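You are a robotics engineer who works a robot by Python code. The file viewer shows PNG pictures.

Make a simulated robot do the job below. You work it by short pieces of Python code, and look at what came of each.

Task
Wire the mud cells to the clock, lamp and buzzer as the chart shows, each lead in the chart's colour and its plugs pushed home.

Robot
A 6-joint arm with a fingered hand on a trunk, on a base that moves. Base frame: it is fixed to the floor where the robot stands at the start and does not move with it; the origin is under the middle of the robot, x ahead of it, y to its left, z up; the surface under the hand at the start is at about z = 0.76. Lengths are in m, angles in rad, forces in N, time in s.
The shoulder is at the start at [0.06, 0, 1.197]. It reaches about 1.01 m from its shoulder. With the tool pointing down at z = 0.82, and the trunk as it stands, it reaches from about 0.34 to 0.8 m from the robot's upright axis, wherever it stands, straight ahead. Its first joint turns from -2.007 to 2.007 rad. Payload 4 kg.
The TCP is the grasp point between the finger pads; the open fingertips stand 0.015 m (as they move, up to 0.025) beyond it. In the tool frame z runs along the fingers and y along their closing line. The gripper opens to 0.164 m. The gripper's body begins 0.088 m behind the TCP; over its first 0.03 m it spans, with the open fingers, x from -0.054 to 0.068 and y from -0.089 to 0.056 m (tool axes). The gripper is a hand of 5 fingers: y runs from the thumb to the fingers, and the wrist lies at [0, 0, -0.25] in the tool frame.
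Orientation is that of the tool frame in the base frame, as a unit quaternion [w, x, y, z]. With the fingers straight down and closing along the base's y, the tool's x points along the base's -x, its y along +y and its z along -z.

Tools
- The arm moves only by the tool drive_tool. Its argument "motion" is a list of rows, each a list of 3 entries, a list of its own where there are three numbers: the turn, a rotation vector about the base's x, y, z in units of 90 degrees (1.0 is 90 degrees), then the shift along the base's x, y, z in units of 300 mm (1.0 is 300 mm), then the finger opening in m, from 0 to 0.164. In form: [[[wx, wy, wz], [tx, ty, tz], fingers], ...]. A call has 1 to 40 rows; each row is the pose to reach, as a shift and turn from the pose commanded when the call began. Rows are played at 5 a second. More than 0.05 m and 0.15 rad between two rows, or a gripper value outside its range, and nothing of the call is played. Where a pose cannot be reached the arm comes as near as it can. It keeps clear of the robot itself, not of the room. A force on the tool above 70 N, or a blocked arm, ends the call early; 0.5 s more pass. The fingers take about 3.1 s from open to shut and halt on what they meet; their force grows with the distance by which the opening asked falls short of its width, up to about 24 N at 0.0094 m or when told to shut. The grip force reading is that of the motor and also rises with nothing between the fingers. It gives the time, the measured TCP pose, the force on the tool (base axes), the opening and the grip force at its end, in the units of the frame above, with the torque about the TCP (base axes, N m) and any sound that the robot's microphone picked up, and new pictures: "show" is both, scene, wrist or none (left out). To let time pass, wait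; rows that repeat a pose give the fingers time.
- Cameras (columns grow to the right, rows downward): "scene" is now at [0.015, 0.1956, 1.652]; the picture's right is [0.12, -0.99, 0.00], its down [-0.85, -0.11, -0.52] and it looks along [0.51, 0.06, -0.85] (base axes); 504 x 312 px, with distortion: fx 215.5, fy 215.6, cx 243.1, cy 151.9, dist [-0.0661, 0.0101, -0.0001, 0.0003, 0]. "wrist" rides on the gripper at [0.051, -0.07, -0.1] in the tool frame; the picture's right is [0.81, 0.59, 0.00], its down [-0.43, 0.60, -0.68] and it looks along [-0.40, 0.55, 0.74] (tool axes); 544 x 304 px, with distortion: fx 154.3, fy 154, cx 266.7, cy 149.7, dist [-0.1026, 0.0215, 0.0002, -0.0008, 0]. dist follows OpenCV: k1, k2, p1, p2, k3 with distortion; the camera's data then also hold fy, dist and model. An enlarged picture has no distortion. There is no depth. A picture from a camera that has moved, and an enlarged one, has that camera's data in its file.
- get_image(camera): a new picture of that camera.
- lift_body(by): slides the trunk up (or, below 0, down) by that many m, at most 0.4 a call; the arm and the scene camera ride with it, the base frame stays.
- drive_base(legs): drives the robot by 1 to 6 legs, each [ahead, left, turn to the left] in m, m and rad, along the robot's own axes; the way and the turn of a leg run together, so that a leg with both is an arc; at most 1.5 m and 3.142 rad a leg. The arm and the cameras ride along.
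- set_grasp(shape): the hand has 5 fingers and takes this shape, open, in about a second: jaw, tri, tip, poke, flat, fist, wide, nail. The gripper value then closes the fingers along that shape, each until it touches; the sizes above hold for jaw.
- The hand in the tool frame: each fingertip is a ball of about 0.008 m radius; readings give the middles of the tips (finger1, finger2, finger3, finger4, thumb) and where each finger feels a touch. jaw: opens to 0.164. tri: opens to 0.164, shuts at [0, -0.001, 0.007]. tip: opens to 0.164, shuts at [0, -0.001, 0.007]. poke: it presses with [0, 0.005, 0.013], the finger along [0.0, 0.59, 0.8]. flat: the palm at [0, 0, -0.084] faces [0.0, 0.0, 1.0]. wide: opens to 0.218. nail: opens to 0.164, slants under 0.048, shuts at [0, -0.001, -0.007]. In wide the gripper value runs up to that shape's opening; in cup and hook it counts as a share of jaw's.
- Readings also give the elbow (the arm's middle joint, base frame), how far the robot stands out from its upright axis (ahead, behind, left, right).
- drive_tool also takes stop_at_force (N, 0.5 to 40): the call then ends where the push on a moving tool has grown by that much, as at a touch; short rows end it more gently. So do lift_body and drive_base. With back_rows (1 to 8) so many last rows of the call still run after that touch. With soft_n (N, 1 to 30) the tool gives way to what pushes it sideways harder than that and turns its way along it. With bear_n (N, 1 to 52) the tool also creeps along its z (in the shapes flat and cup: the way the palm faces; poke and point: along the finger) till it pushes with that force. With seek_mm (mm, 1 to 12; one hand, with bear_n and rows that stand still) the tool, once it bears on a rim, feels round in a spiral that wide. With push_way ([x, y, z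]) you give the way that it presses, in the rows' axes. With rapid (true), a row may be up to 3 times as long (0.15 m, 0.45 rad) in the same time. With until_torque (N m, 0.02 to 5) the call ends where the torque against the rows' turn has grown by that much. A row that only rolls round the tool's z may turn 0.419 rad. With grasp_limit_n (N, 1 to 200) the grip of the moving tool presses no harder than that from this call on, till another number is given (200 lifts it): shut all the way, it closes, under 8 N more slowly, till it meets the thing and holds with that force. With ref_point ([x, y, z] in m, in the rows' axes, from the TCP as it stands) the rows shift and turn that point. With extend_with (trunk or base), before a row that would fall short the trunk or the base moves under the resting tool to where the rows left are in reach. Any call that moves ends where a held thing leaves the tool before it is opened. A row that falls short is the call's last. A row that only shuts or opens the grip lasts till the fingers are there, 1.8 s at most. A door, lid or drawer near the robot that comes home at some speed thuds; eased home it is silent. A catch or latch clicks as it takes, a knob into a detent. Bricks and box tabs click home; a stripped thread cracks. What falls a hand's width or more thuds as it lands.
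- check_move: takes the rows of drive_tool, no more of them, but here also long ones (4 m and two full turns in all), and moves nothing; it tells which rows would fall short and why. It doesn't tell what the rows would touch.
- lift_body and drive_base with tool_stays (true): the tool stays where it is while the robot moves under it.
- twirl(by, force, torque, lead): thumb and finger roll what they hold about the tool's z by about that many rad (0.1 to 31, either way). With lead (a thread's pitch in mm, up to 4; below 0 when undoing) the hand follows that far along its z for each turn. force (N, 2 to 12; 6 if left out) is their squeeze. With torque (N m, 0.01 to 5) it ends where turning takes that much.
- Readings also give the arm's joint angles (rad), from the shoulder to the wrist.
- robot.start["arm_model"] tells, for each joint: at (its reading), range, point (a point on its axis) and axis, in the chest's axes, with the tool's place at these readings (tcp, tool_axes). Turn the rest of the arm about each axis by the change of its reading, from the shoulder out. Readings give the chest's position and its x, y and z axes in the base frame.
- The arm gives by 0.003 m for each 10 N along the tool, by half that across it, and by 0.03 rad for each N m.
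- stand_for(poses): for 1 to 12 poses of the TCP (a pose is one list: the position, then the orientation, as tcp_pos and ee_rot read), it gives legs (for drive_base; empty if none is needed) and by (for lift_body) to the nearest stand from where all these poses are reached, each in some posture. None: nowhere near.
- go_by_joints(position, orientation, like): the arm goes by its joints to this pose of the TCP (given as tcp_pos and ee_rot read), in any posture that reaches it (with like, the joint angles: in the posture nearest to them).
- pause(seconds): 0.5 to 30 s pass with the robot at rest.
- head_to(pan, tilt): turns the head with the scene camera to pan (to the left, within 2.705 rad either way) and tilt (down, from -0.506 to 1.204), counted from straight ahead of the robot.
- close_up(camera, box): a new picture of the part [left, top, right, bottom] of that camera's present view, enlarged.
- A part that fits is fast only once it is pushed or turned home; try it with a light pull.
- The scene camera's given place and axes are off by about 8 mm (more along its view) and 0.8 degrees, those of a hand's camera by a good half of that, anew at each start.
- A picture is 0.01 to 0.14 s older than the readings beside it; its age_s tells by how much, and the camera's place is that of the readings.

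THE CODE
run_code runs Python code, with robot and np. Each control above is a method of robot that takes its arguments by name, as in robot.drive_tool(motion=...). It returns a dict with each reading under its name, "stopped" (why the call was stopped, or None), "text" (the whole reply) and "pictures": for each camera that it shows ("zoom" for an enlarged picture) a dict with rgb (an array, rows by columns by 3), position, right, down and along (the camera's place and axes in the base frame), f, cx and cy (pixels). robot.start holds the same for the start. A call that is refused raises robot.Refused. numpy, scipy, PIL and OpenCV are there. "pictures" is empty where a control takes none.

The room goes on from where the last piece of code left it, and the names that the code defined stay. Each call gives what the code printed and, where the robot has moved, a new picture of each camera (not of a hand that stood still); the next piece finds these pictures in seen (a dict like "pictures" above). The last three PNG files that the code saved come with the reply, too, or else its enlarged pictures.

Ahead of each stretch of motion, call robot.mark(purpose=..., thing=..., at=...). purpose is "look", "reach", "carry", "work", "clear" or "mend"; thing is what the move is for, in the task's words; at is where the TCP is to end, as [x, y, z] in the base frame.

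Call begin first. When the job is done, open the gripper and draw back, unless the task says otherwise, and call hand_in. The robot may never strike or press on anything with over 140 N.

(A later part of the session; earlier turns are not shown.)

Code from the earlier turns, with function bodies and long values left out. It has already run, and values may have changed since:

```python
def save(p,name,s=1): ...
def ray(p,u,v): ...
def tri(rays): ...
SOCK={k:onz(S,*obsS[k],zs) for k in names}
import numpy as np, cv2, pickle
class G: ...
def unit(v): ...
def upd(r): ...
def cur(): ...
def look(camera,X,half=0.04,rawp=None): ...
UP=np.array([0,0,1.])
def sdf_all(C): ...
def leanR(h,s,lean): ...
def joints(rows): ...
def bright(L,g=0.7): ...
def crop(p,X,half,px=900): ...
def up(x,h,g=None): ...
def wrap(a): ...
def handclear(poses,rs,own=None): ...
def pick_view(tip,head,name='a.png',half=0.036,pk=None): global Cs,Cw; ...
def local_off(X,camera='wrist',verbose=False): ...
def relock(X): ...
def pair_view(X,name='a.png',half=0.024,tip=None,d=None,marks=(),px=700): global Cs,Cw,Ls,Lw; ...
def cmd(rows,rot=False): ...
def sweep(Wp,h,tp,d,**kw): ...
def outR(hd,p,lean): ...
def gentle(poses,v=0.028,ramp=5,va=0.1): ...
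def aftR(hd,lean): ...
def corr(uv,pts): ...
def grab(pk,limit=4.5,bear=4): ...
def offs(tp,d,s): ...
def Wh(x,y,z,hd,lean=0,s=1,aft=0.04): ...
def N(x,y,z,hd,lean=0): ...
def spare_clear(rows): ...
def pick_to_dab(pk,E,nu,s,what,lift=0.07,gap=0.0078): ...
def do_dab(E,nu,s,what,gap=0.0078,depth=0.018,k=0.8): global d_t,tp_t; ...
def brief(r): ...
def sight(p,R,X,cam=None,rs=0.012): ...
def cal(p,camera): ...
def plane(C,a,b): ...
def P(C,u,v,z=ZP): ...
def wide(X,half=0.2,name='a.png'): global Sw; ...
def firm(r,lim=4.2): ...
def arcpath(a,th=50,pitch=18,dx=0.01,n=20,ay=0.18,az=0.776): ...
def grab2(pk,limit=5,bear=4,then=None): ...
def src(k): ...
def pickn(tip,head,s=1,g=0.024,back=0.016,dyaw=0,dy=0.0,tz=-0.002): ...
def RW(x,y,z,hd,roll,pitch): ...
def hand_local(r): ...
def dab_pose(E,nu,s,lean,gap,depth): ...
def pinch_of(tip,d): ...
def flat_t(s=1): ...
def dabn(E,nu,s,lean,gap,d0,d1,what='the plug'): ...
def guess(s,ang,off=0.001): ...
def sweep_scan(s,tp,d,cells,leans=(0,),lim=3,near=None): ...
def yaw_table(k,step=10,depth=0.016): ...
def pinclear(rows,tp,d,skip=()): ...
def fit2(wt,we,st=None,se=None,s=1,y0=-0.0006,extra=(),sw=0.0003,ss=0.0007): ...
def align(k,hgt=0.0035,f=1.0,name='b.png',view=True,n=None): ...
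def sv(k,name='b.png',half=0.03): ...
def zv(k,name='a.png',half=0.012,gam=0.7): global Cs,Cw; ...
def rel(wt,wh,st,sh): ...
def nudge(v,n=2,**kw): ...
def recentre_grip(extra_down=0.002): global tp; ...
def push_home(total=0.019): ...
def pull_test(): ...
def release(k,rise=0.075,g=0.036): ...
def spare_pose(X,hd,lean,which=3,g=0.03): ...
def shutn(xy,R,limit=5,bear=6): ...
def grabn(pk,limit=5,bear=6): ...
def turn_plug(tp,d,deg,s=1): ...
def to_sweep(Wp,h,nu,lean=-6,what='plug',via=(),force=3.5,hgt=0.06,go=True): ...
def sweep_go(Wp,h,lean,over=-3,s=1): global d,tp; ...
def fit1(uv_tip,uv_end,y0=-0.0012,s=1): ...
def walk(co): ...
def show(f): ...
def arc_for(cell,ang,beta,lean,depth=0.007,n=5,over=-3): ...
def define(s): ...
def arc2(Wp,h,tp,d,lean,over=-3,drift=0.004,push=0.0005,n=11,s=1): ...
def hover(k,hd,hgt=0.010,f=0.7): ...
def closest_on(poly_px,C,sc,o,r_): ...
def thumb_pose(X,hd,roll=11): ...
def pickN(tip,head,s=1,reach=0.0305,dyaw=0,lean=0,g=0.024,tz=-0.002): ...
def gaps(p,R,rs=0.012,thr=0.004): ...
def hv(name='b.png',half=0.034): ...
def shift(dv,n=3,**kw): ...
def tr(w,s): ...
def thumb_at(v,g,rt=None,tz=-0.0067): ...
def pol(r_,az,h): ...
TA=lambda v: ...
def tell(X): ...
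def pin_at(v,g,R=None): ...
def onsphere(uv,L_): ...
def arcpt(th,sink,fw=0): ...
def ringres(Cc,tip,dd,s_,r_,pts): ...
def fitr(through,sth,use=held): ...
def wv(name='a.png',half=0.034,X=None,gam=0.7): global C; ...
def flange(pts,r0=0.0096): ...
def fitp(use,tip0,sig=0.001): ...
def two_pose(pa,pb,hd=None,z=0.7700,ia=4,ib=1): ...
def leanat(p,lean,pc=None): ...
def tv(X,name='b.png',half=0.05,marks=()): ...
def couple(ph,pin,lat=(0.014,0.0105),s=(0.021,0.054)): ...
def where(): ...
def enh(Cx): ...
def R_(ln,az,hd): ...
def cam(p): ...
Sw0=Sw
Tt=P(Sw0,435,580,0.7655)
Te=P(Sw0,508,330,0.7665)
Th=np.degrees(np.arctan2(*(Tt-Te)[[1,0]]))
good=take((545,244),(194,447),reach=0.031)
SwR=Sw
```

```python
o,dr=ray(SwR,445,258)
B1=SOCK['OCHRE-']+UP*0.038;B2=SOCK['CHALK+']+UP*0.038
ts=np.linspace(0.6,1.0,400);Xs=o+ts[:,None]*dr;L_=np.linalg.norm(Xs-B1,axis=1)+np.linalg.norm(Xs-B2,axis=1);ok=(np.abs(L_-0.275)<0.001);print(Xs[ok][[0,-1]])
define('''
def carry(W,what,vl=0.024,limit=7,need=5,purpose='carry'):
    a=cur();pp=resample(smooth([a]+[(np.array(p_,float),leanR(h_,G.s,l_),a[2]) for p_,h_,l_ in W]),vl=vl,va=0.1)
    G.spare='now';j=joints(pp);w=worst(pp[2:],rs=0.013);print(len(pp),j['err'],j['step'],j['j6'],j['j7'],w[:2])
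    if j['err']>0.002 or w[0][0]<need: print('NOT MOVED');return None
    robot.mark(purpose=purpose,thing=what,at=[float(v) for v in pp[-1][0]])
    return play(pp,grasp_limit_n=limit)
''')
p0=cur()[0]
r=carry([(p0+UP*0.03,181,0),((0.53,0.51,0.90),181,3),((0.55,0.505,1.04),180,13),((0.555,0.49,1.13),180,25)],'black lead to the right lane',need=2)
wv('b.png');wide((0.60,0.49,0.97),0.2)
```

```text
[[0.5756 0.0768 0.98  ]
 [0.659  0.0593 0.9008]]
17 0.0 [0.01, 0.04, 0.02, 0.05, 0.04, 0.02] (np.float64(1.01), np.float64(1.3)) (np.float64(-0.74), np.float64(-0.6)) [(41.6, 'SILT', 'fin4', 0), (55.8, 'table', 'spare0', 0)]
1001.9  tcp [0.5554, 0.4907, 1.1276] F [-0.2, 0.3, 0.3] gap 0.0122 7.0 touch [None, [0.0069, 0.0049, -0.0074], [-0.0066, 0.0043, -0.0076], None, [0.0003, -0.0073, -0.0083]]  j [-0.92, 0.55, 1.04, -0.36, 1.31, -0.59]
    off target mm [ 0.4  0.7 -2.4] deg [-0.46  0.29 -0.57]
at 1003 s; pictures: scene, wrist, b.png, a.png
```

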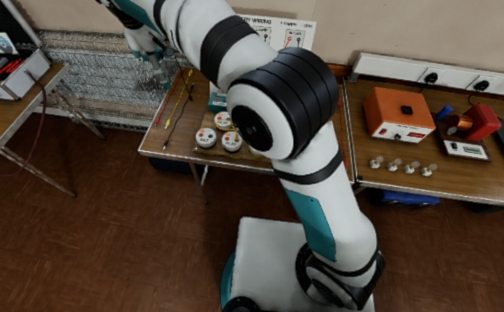

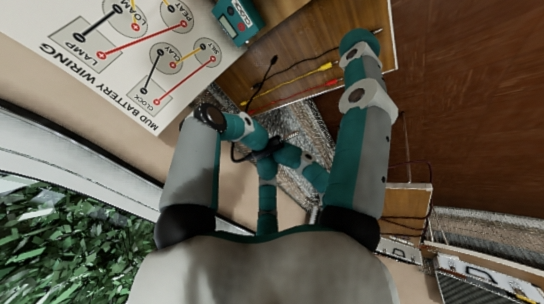

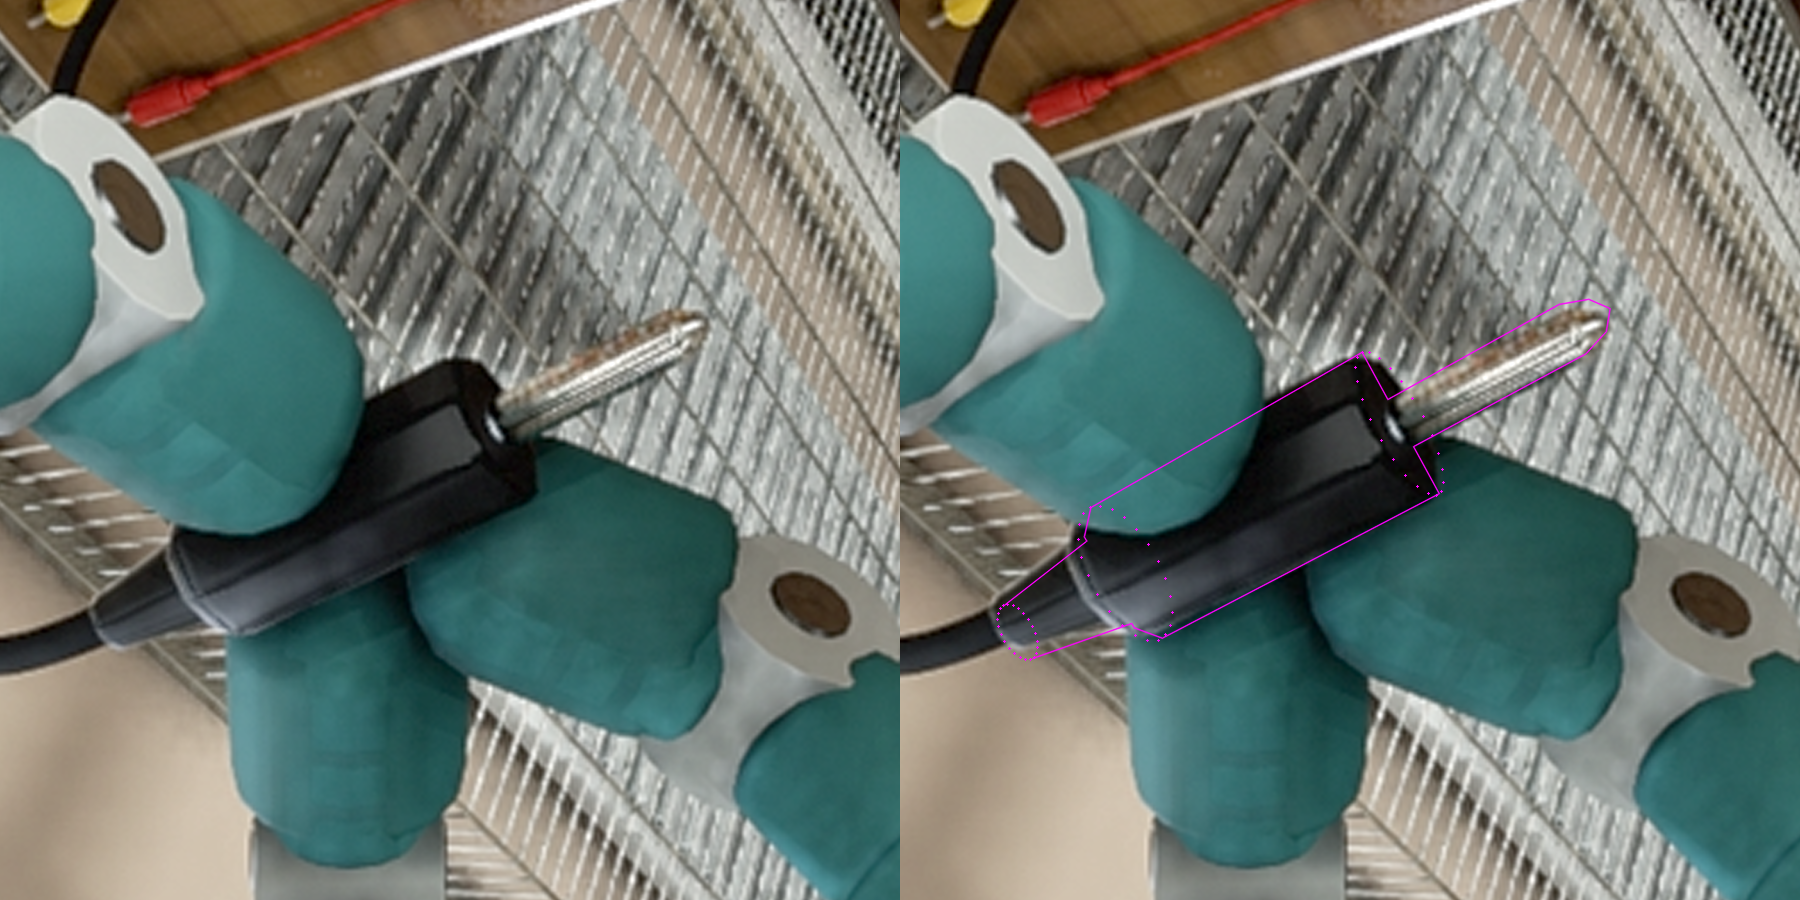

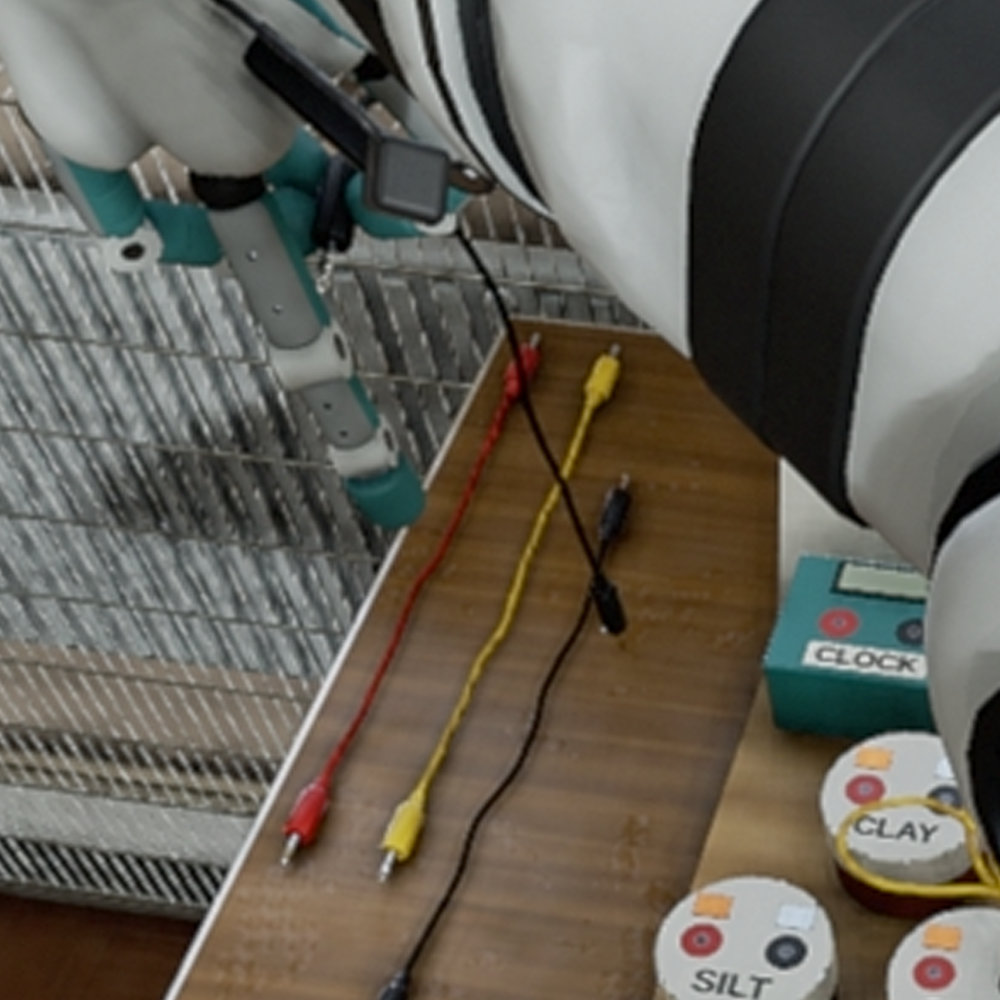

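```python
X,e_=tri([ray(Sw,622,645),ray(seen['wrist'],277,55)]);print('hanging tip',X,e_,X-G.p)
r=carry([((0.56,0.42,1.265),180,37),((0.575,0.26,1.305),180,35),((0.595,0.08,1.305),180,34),((0.61,-0.07,1.27),178,30),((0.62,-0.11,1.17),174,19),((0.62,-0.115,1.09),172,12)],'black lead to the right lane',vl=0.028)
wide((0.66,-0.12,0.85),0.14)
```

```text
hanging tip [0.6892 0.5011 0.7973] [np.float64(0.004415746901123897), np.float64(0.004415746901123976)] [ 0.1338  0.0104 -0.3303]
32 0.0 [0.07, 0.05, 0.04, 0.04, 0.02, 0.07] (np.float64(1.14), np.float64(1.3)) (np.float64(-1.69), np.float64(-0.6)) [(232.8, 'supply', 'spare0', 29), (252.5, 'chart', 'spare3', 29)]
1009.8  tcp [0.6199, -0.1154, 1.0872] F [0.5, -0.2, -0.7] gap 0.0116 7.4 touch [None, [0.0068, 0.0061, -0.0076], [-0.0072, 0.0038, -0.0077], None, [0.0005, -0.0082, -0.0088]]  j [0.2, 0.18, 1.62, 0.01, 1.14, -1.63]
    off target mm [-0.1 -0.4 -2.8] deg [-0.25  0.16 -0.45]
at 1010 s; pictures: scene, wrist, a.png
```

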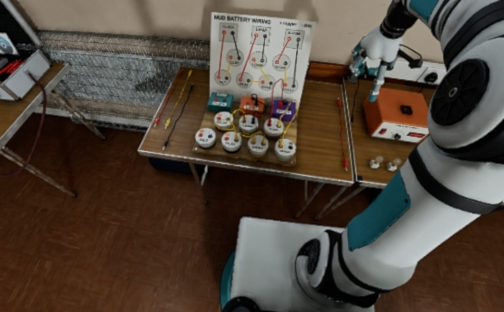

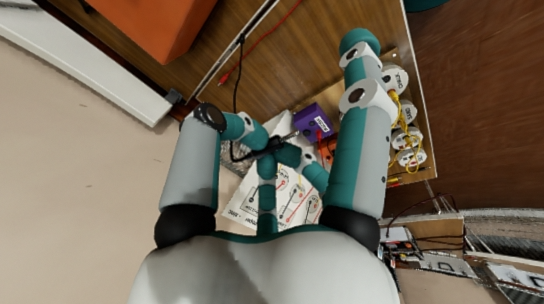

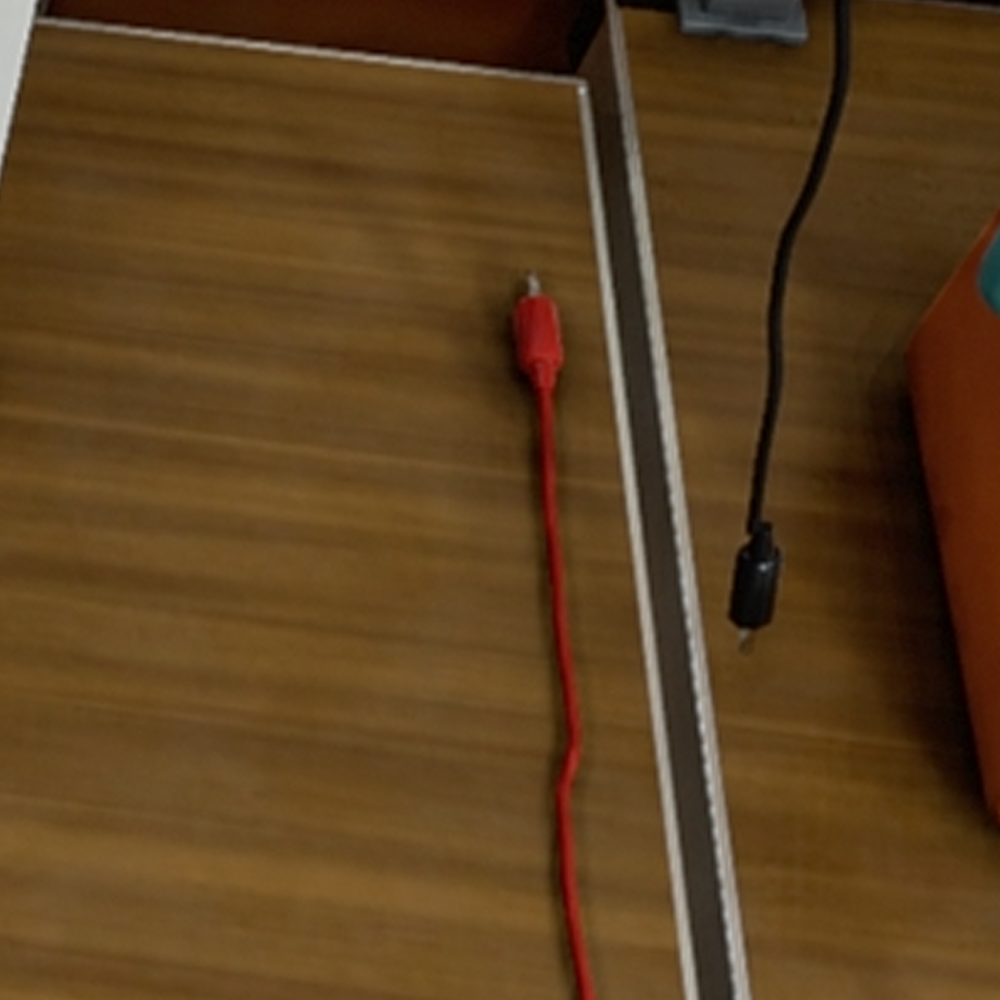

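```python
ims=[]
for i in range(6):
    L_=look('scene',np.array([0.68,-0.125,0.83]),0.11);c_=crop(bright(L_,0.8),np.array([0.68,-0.125,0.83]),0.11,500);ims.append(c_)
save(np.vstack([np.hstack([c_['rgb'] for c_ in ims[:3]]),np.hstack([c_['rgb'] for c_ in ims[3:]])]),'a.png')
```

```text
at 1014 s; pictures: a.png
```

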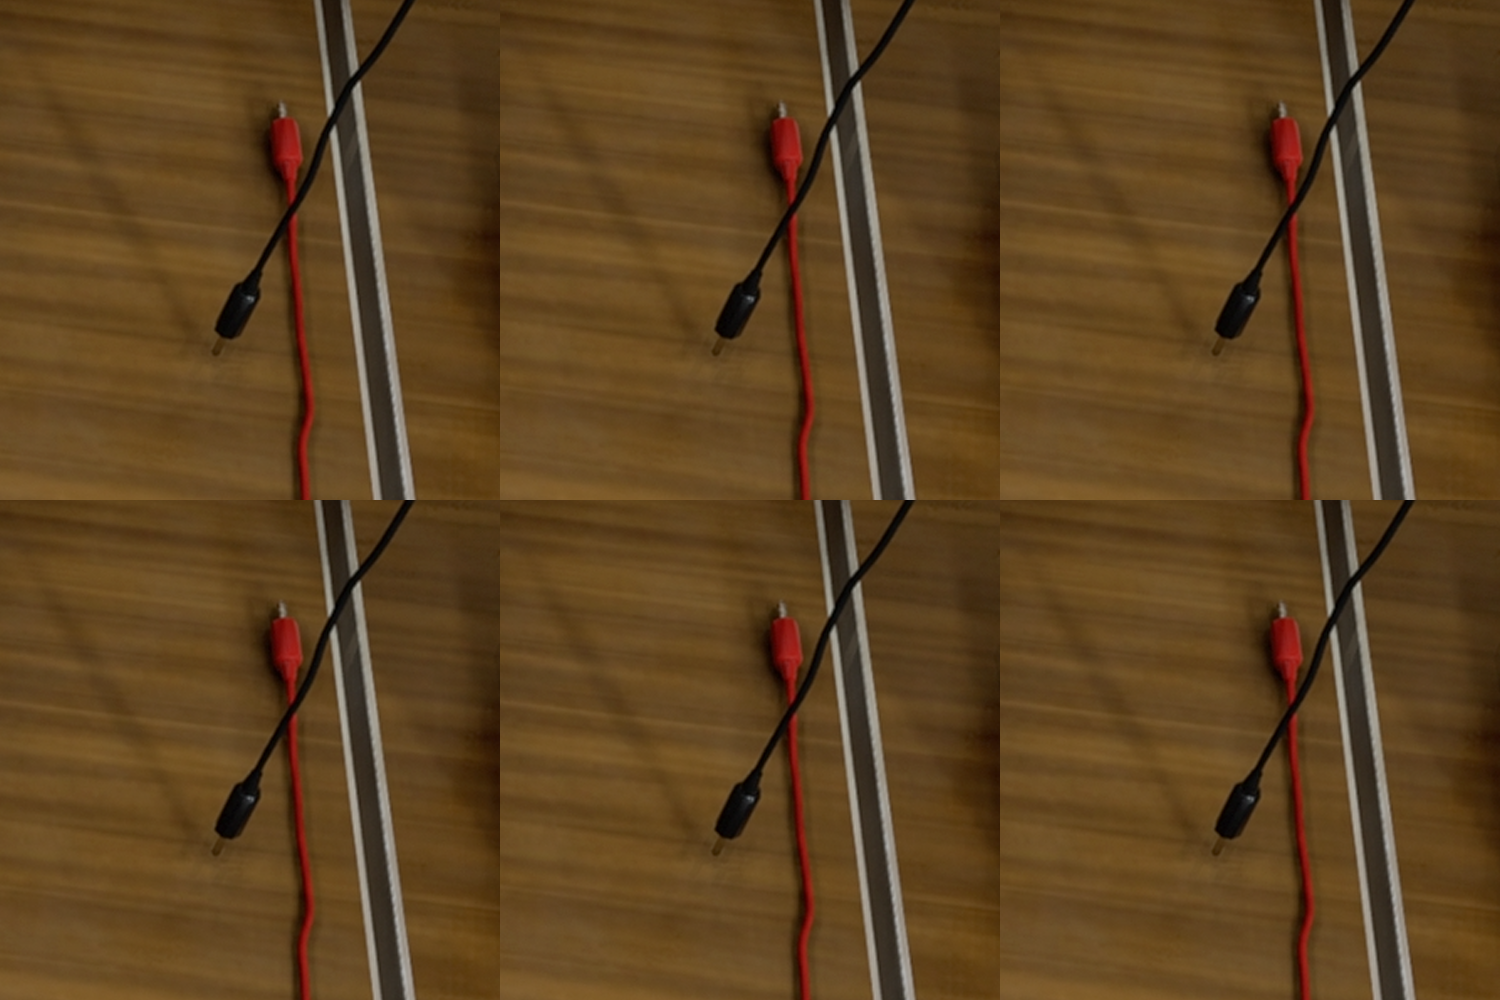

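```python
r=upd(robot.pause(seconds=0.7))
X0=P(ims[0],216,355,0.77);print(X0)
pair_view(X0+UP*0.02,'a.png',half=0.08)
```

```text
[ 0.6705 -0.1307  0.77  ]
at 1015 s; pictures: scene, wrist, a.png
```

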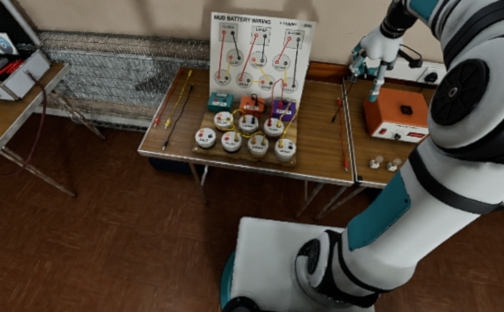

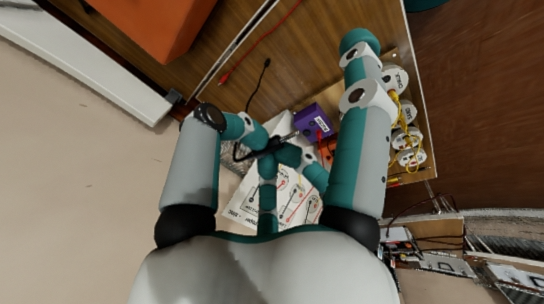

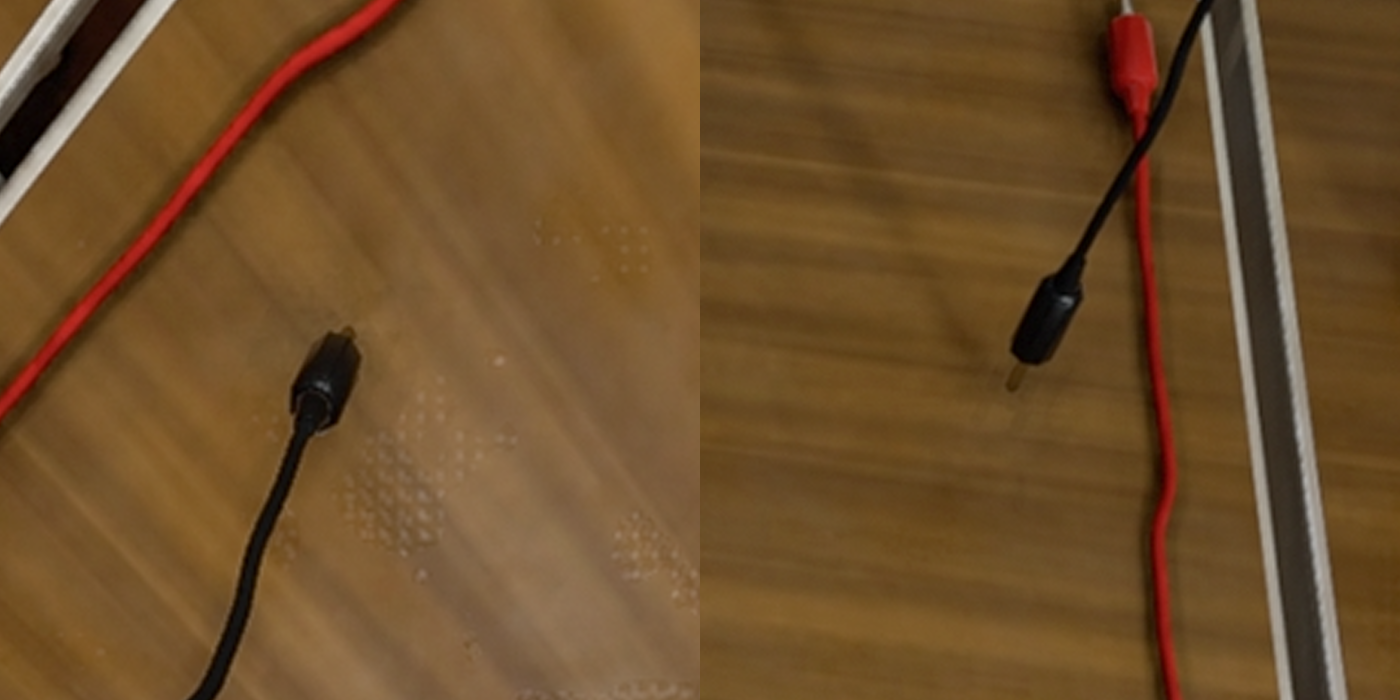

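```python
X,e_=tr((350,326),(1010,390));print(X,e_)
G.dab=dict(cell='CHALK',nu=157,lean=20,dH=11,ang=45)
DP=dab3('CHALK',157,20,ang=45,A=0.0205,dH=11);pre=up(DP[0],0.004);print(pre[0],gaps(*DP[-1][:2]))
W=[((0.612,-0.109,1.070),171,12),((0.565,-0.068,1.055),168,11),((0.50,-0.012,1.00),166,10),((0.445,0.035,0.935),166,11),((0.428,0.075,0.872),167,16),(pre[0]+UP*0.018,168,20),(pre[0],168,20)]
r=carry(W,'lay the black lead down and take its plug to a rim to tilt it',vl=0.022,limit=4.5,need=1)
rimview();wide((0.62,-0.06,0.80),0.15)
```

```text
[ 0.6771 -0.1304  0.7626] 1.1
[0.4366 0.0998 0.8155] CHALK/fin2 0.2,CHALK/tip2 -0.8,CHALK/spare3 2.5,CHALK/tip4 2.9
21 0.0 [0.05, 0.06, 0.07, 0.17, 0.08, 0.2] (np.float64(0.28), np.float64(1.12)) (np.float64(-1.63), np.float64(-0.19)) [(7.5, 'CHALK', 'tip2', 18), (23.6, 'plug SAND-', 'fin2', 18)]
1019.8  tcp [0.4361, 0.099, 0.8133] F [-0.5, 0.1, 0.4] gap 0.0119 5.0 touch [None, [0.0082, 0.0045, -0.0083], [-0.007, 0.0051, -0.0081], None, [-0.0004, -0.0082, -0.0079]]  j [-0.42, 0.12, 2.53, -0.77, 0.3, -0.22]
    off target mm [-0.5 -0.8 -2.2] deg [-0.41  0.59 -0.55]
at 1020 s; pictures: scene, wrist, b.png, a.png
```

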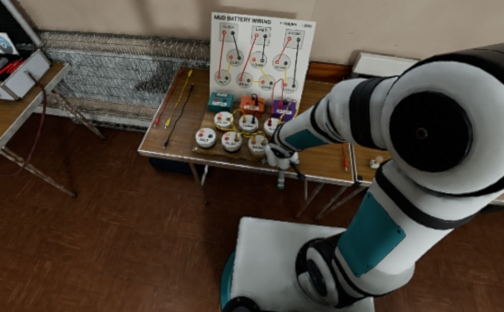

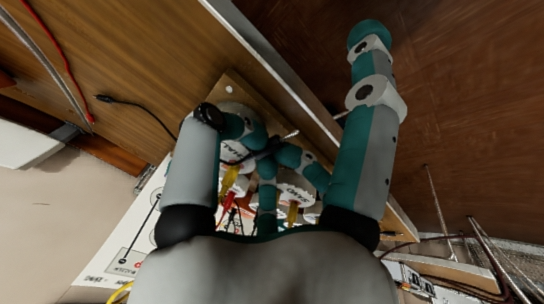

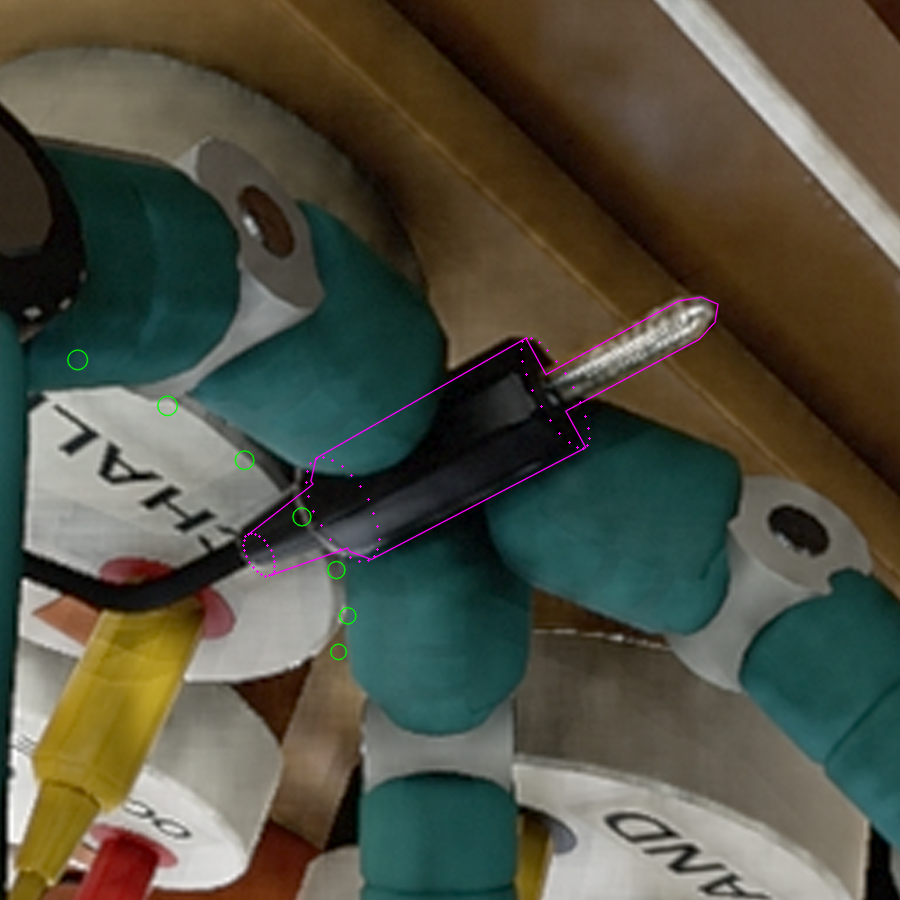

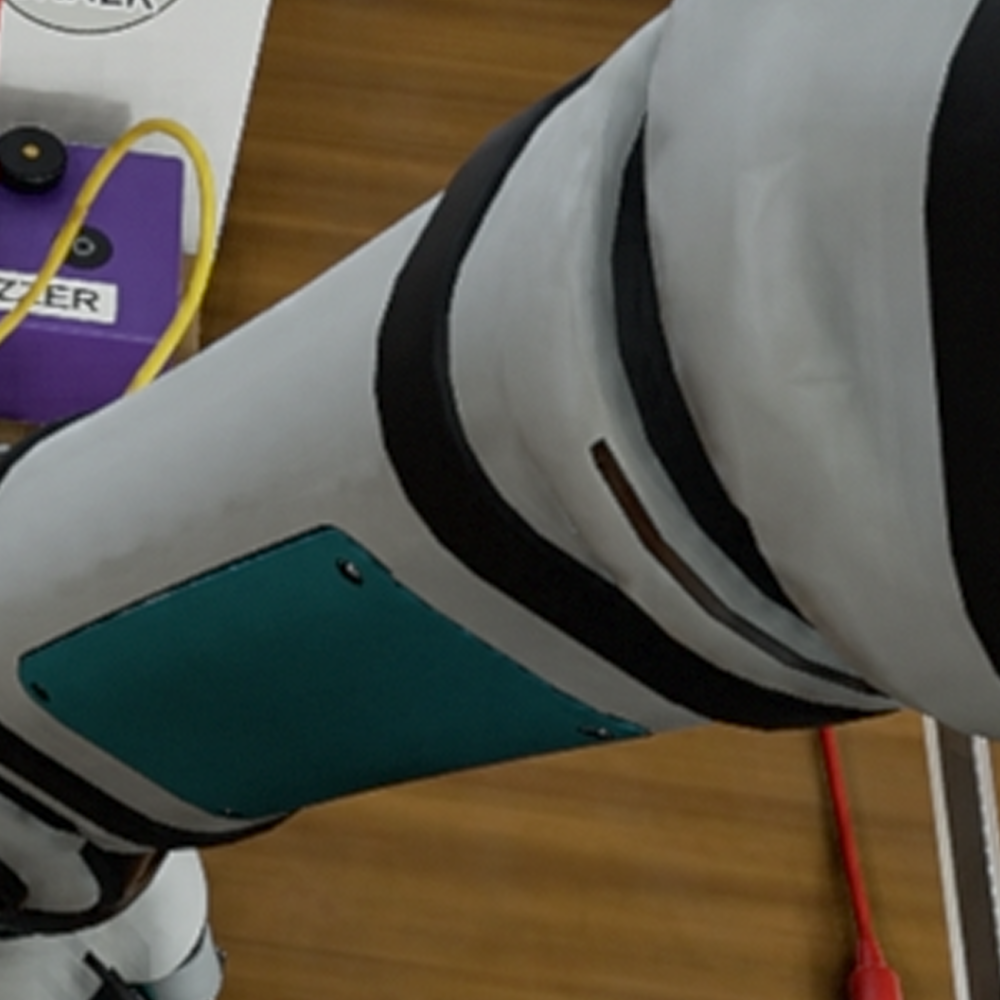

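```python
r=dab_now(A=0.0205,inward=0.0018,dz=0.0);print(G.tips[[1,2,4]])
```

```text
CHALK/fin2 -0.8,CHALK/tip2 -2.1,CHALK/spare3 2.9,CHALK/tip4 1.2
1022.1  tcp [0.4471, 0.0992, 0.7962] F [-2.2, 0.6, 0.3] gap 0.0107 2.5 touch [None, [0.0057, 0.0048, -0.0059], [-0.0112, 0.0096, -0.0084], None, [0.0005, -0.0067, -0.0085]]  j [-0.39, 0.2, 2.51, -0.96, 0.24, -0.04]
    off target mm [ 0.3  0.4 -0.9] deg [-0.2   0.41 -0.41]
[[ 0.0083  0.0101 -0.0084]
 [-0.0074  0.0091 -0.0087]
 [ 0.     -0.0115 -0.0082]]
at 1022 s; pictures: scene, wrist, b.png
```

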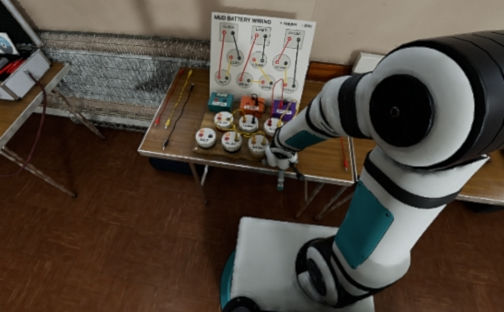

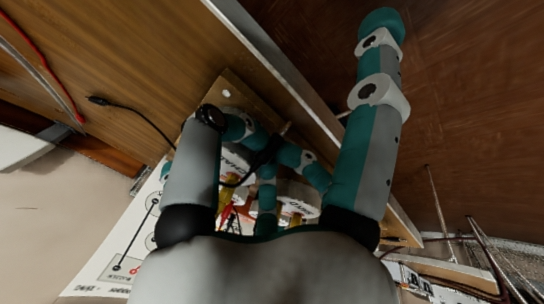

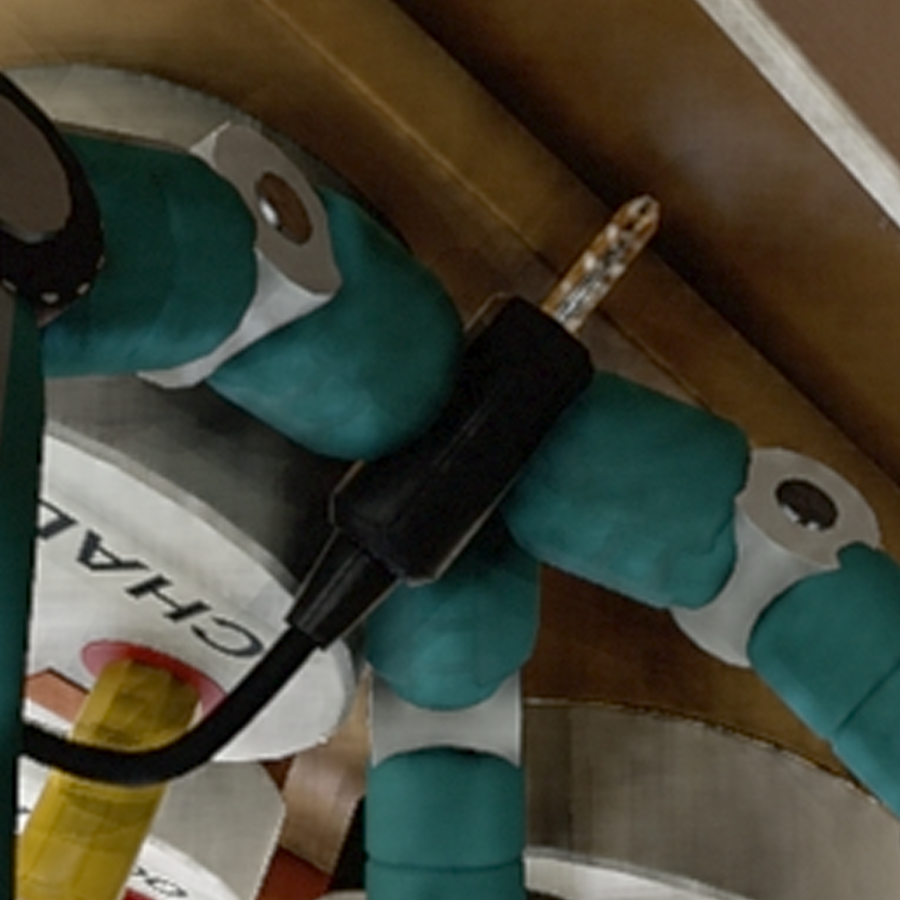

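```python
tp,d=fitw2((652,197),(305,637))
pose_scan((20,26,32),(96,100,104,108))
end_scan(range(92,108,3),(0,))
```

```text
tip [ 0.027  -0.0022  0.0128] len 0.0561 down 39.1 side -1.4 pinch [ 0.0003 -0.0014 -0.009 ] to tip 0.0344 offs -0.4
   scaled 0.987 [ 0.0273 -0.0031  0.0112]
lean 20 slant 59 96(h93): 10 CHALK/spare0, up 4 SAND/spare0, see 8 | 100(h97): 11 CHALK/spare0, up 10 SAND/spare0, see 11 | 104(h101): 12 CHALK/spare0, up 12 pCHALK+/fin1, see 12 | 108(h105): 13 CHALK/spare0, up 10 pCHALK+/fin1, see 8
lean 26 slant 65 96(h92): 9 CHALK/spare0, up 4 SAND/spare0, see 1 | 100(h96): 10 CHALK/spare0, up 9 SAND/spare0, see 3 | 104(h100): 11 CHALK/spare0, up 12 pCHALK+/fin1, see 6 | 108(h104): 12 CHALK/spare0, up 10 pCHALK+/fin1, see 8
lean 32 slant 71 96(h91): 7 CHALK/spare0, up 3 SAND/spare0, see -7 | 100(h95): 8 CHALK/spare0, up 8 SAND/spare0, see -4 | 104(h99): 8 CHALK/spare0, up 9 board/spare0, see -2 | 108(h103): 9 CHALK/spare0, up 9 board/spare0, see 0
92/+0: 2(SAND,spare0) | 95/+0: 6(SAND,spare0) | 98/+0: 8(CHALK,tip1) | 101/+0: 8(CHALK,tip1) | 104/+0: 8(CHALK,tip1) | 107/+0: 6(plug CHALK+,fin1)
at 1022 s; pictures: b.png
```

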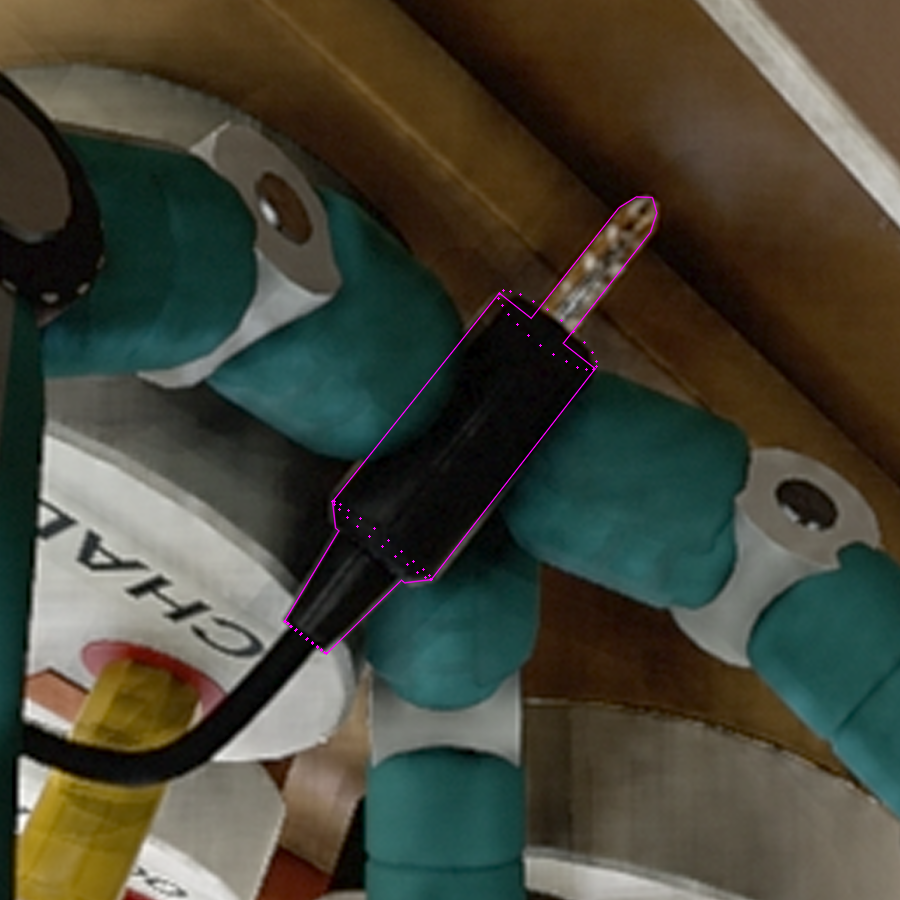

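```python
via=[((0.442,0.055,0.872),155,14),((0.468,0.015,0.875),124,14),((0.492,0.022,0.878),103,20)]
r=to_hole(104,26,via,'black plug to CHALK−',h=0.005)
```

```text
17 0.0 [0.08, 0.07, 0.04, 0.17, 0.08, 0.18] (np.float64(0.24), np.float64(0.89)) (np.float64(-0.58), np.float64(0.63)) [(10.6, 'CHALK', 'spare0', 12), (14.7, 'plug CHALK+', 'fin2', 0), (23.3, 'SAND', 'spare0', 13), (25.0, 'board', 'spare0', 13)] (34.2, 'CHALK', 0) | end:  [0.4958 0.043  0.8481] sight (6, 'fin4')
1026.0  tcp [0.4963, 0.0444, 0.847] F [-0.4, 0.5, -0.1] gap 0.0095 3.6 touch [None, [0.0052, 0.0069, -0.0059], [-0.003, 0.0062, -0.0103], None, [0.0009, -0.0064, -0.0092]]  j [-0.37, 0.32, 2.15, -0.6, 0.85, 0.63]
    off target mm [ 0.5  1.4 -1.1] deg [ 0.13  0.14 -0.47]
at 1026 s; pictures: scene, wrist, a.png
```

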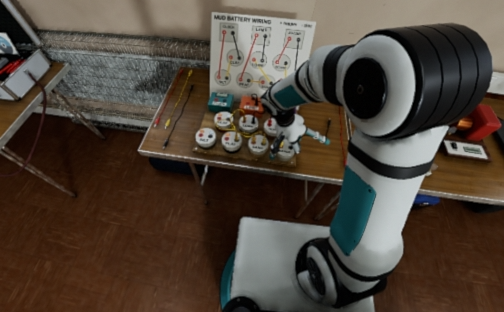

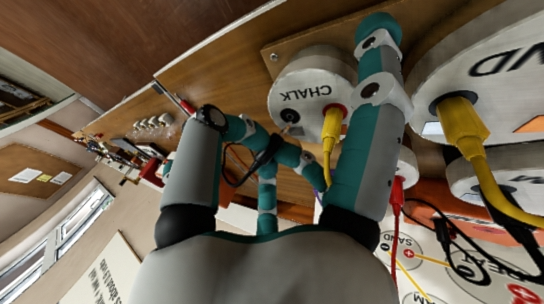

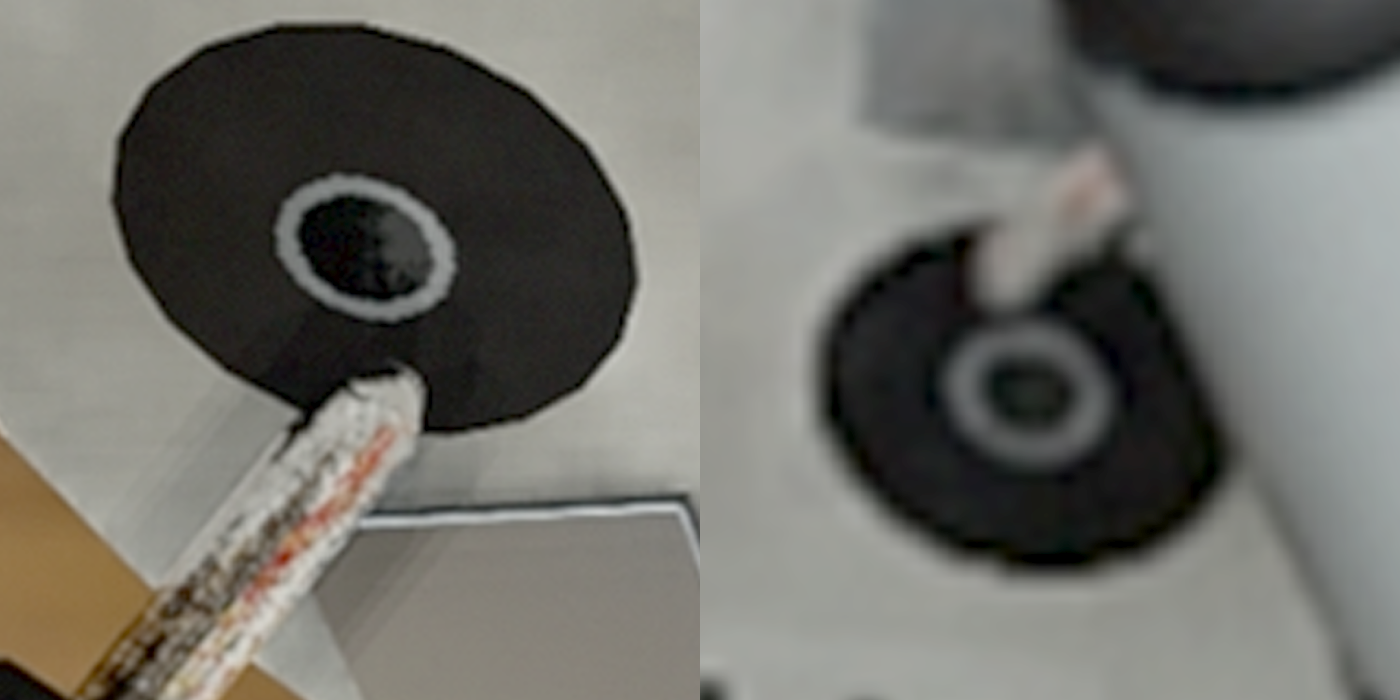

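```python
define('''
def offset(wt,wh,st=None,sh=None):
    """the pin's end against the hole: by the model on the wrist ray, and by both cameras"""
    global Hw
    Hw=P(Cw,*wh,0.821);o,dr=ray(Cw,*wt);t=tow(tp);m=o+dr*((t-o)@dr)-Hw
    print('   model on the ray',(m*1000).round(1),'off the ray',(np.linalg.norm(np.cross(t-o,dr))*1000).round(1),'slant',np.degrees(np.arcsin(-G.R.apply(d)[2])).round(1))
    if st is not None: m=(m+rel(wt,wh,st,sh))/2
    e=m-G.R.apply(d)*0.0013;print('   e',(e*1000).round(1));return e
''')
e=offset((412,365),(366,248),(990,303),(1028,392))
wv()
```

```text
model on the ray [1.9 2.2 4.1] off the ray 0.6 slant 64.9
tip - hole mm [1.41 2.54 4.55] miss 0.1 model [0.6 1.5 4. ]
   e [1.8 1.9 5.5]
at 1026 s; pictures: a.png
```

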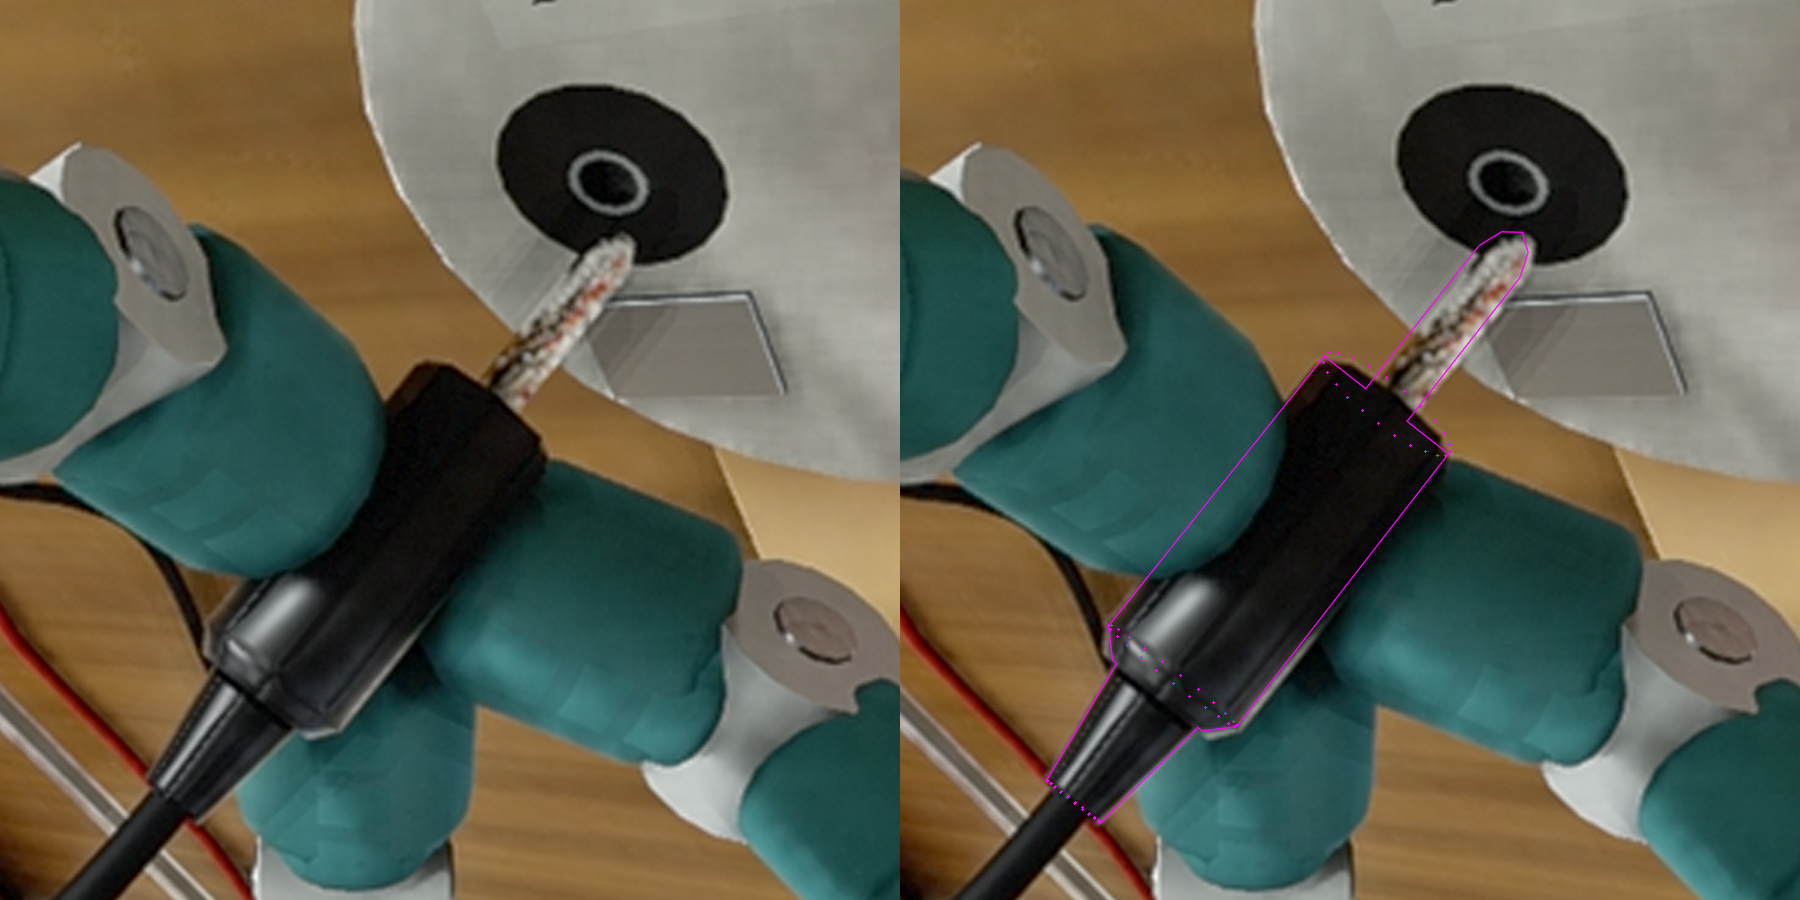

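```python
define('''
def enter2(e,what):
    ent,_=pivot_rows(e,push=0.0)
    robot.mark(purpose='carry',thing=what+' into '+k.replace('-','−'),at=[float(v) for v in ent[-1][0]])
    r=play(ent+[ent[-1]],stop_at_force=3);print('   ',r.get('mean force'));zv(k,'a.png');return r
''')
r=enter2(e,'black plug')
```

```text
1028.0  tcp [0.494, 0.0414, 0.8404] F [-0.2, -1.2, 1.7] gap 0.0095 4.3 touch [None, [0.0054, 0.0057, -0.0067], None, None, [0.0017, -0.0078, -0.0087]]  j [-0.37, 0.33, 2.16, -0.61, 0.84, 0.65]
    off target mm [ 0.2 -0.5 -0.3] deg [ 0.14  0.16 -0.4 ]
    [0.35, 0.21, 0.37]
at 1028 s; pictures: scene, wrist, a.png
```

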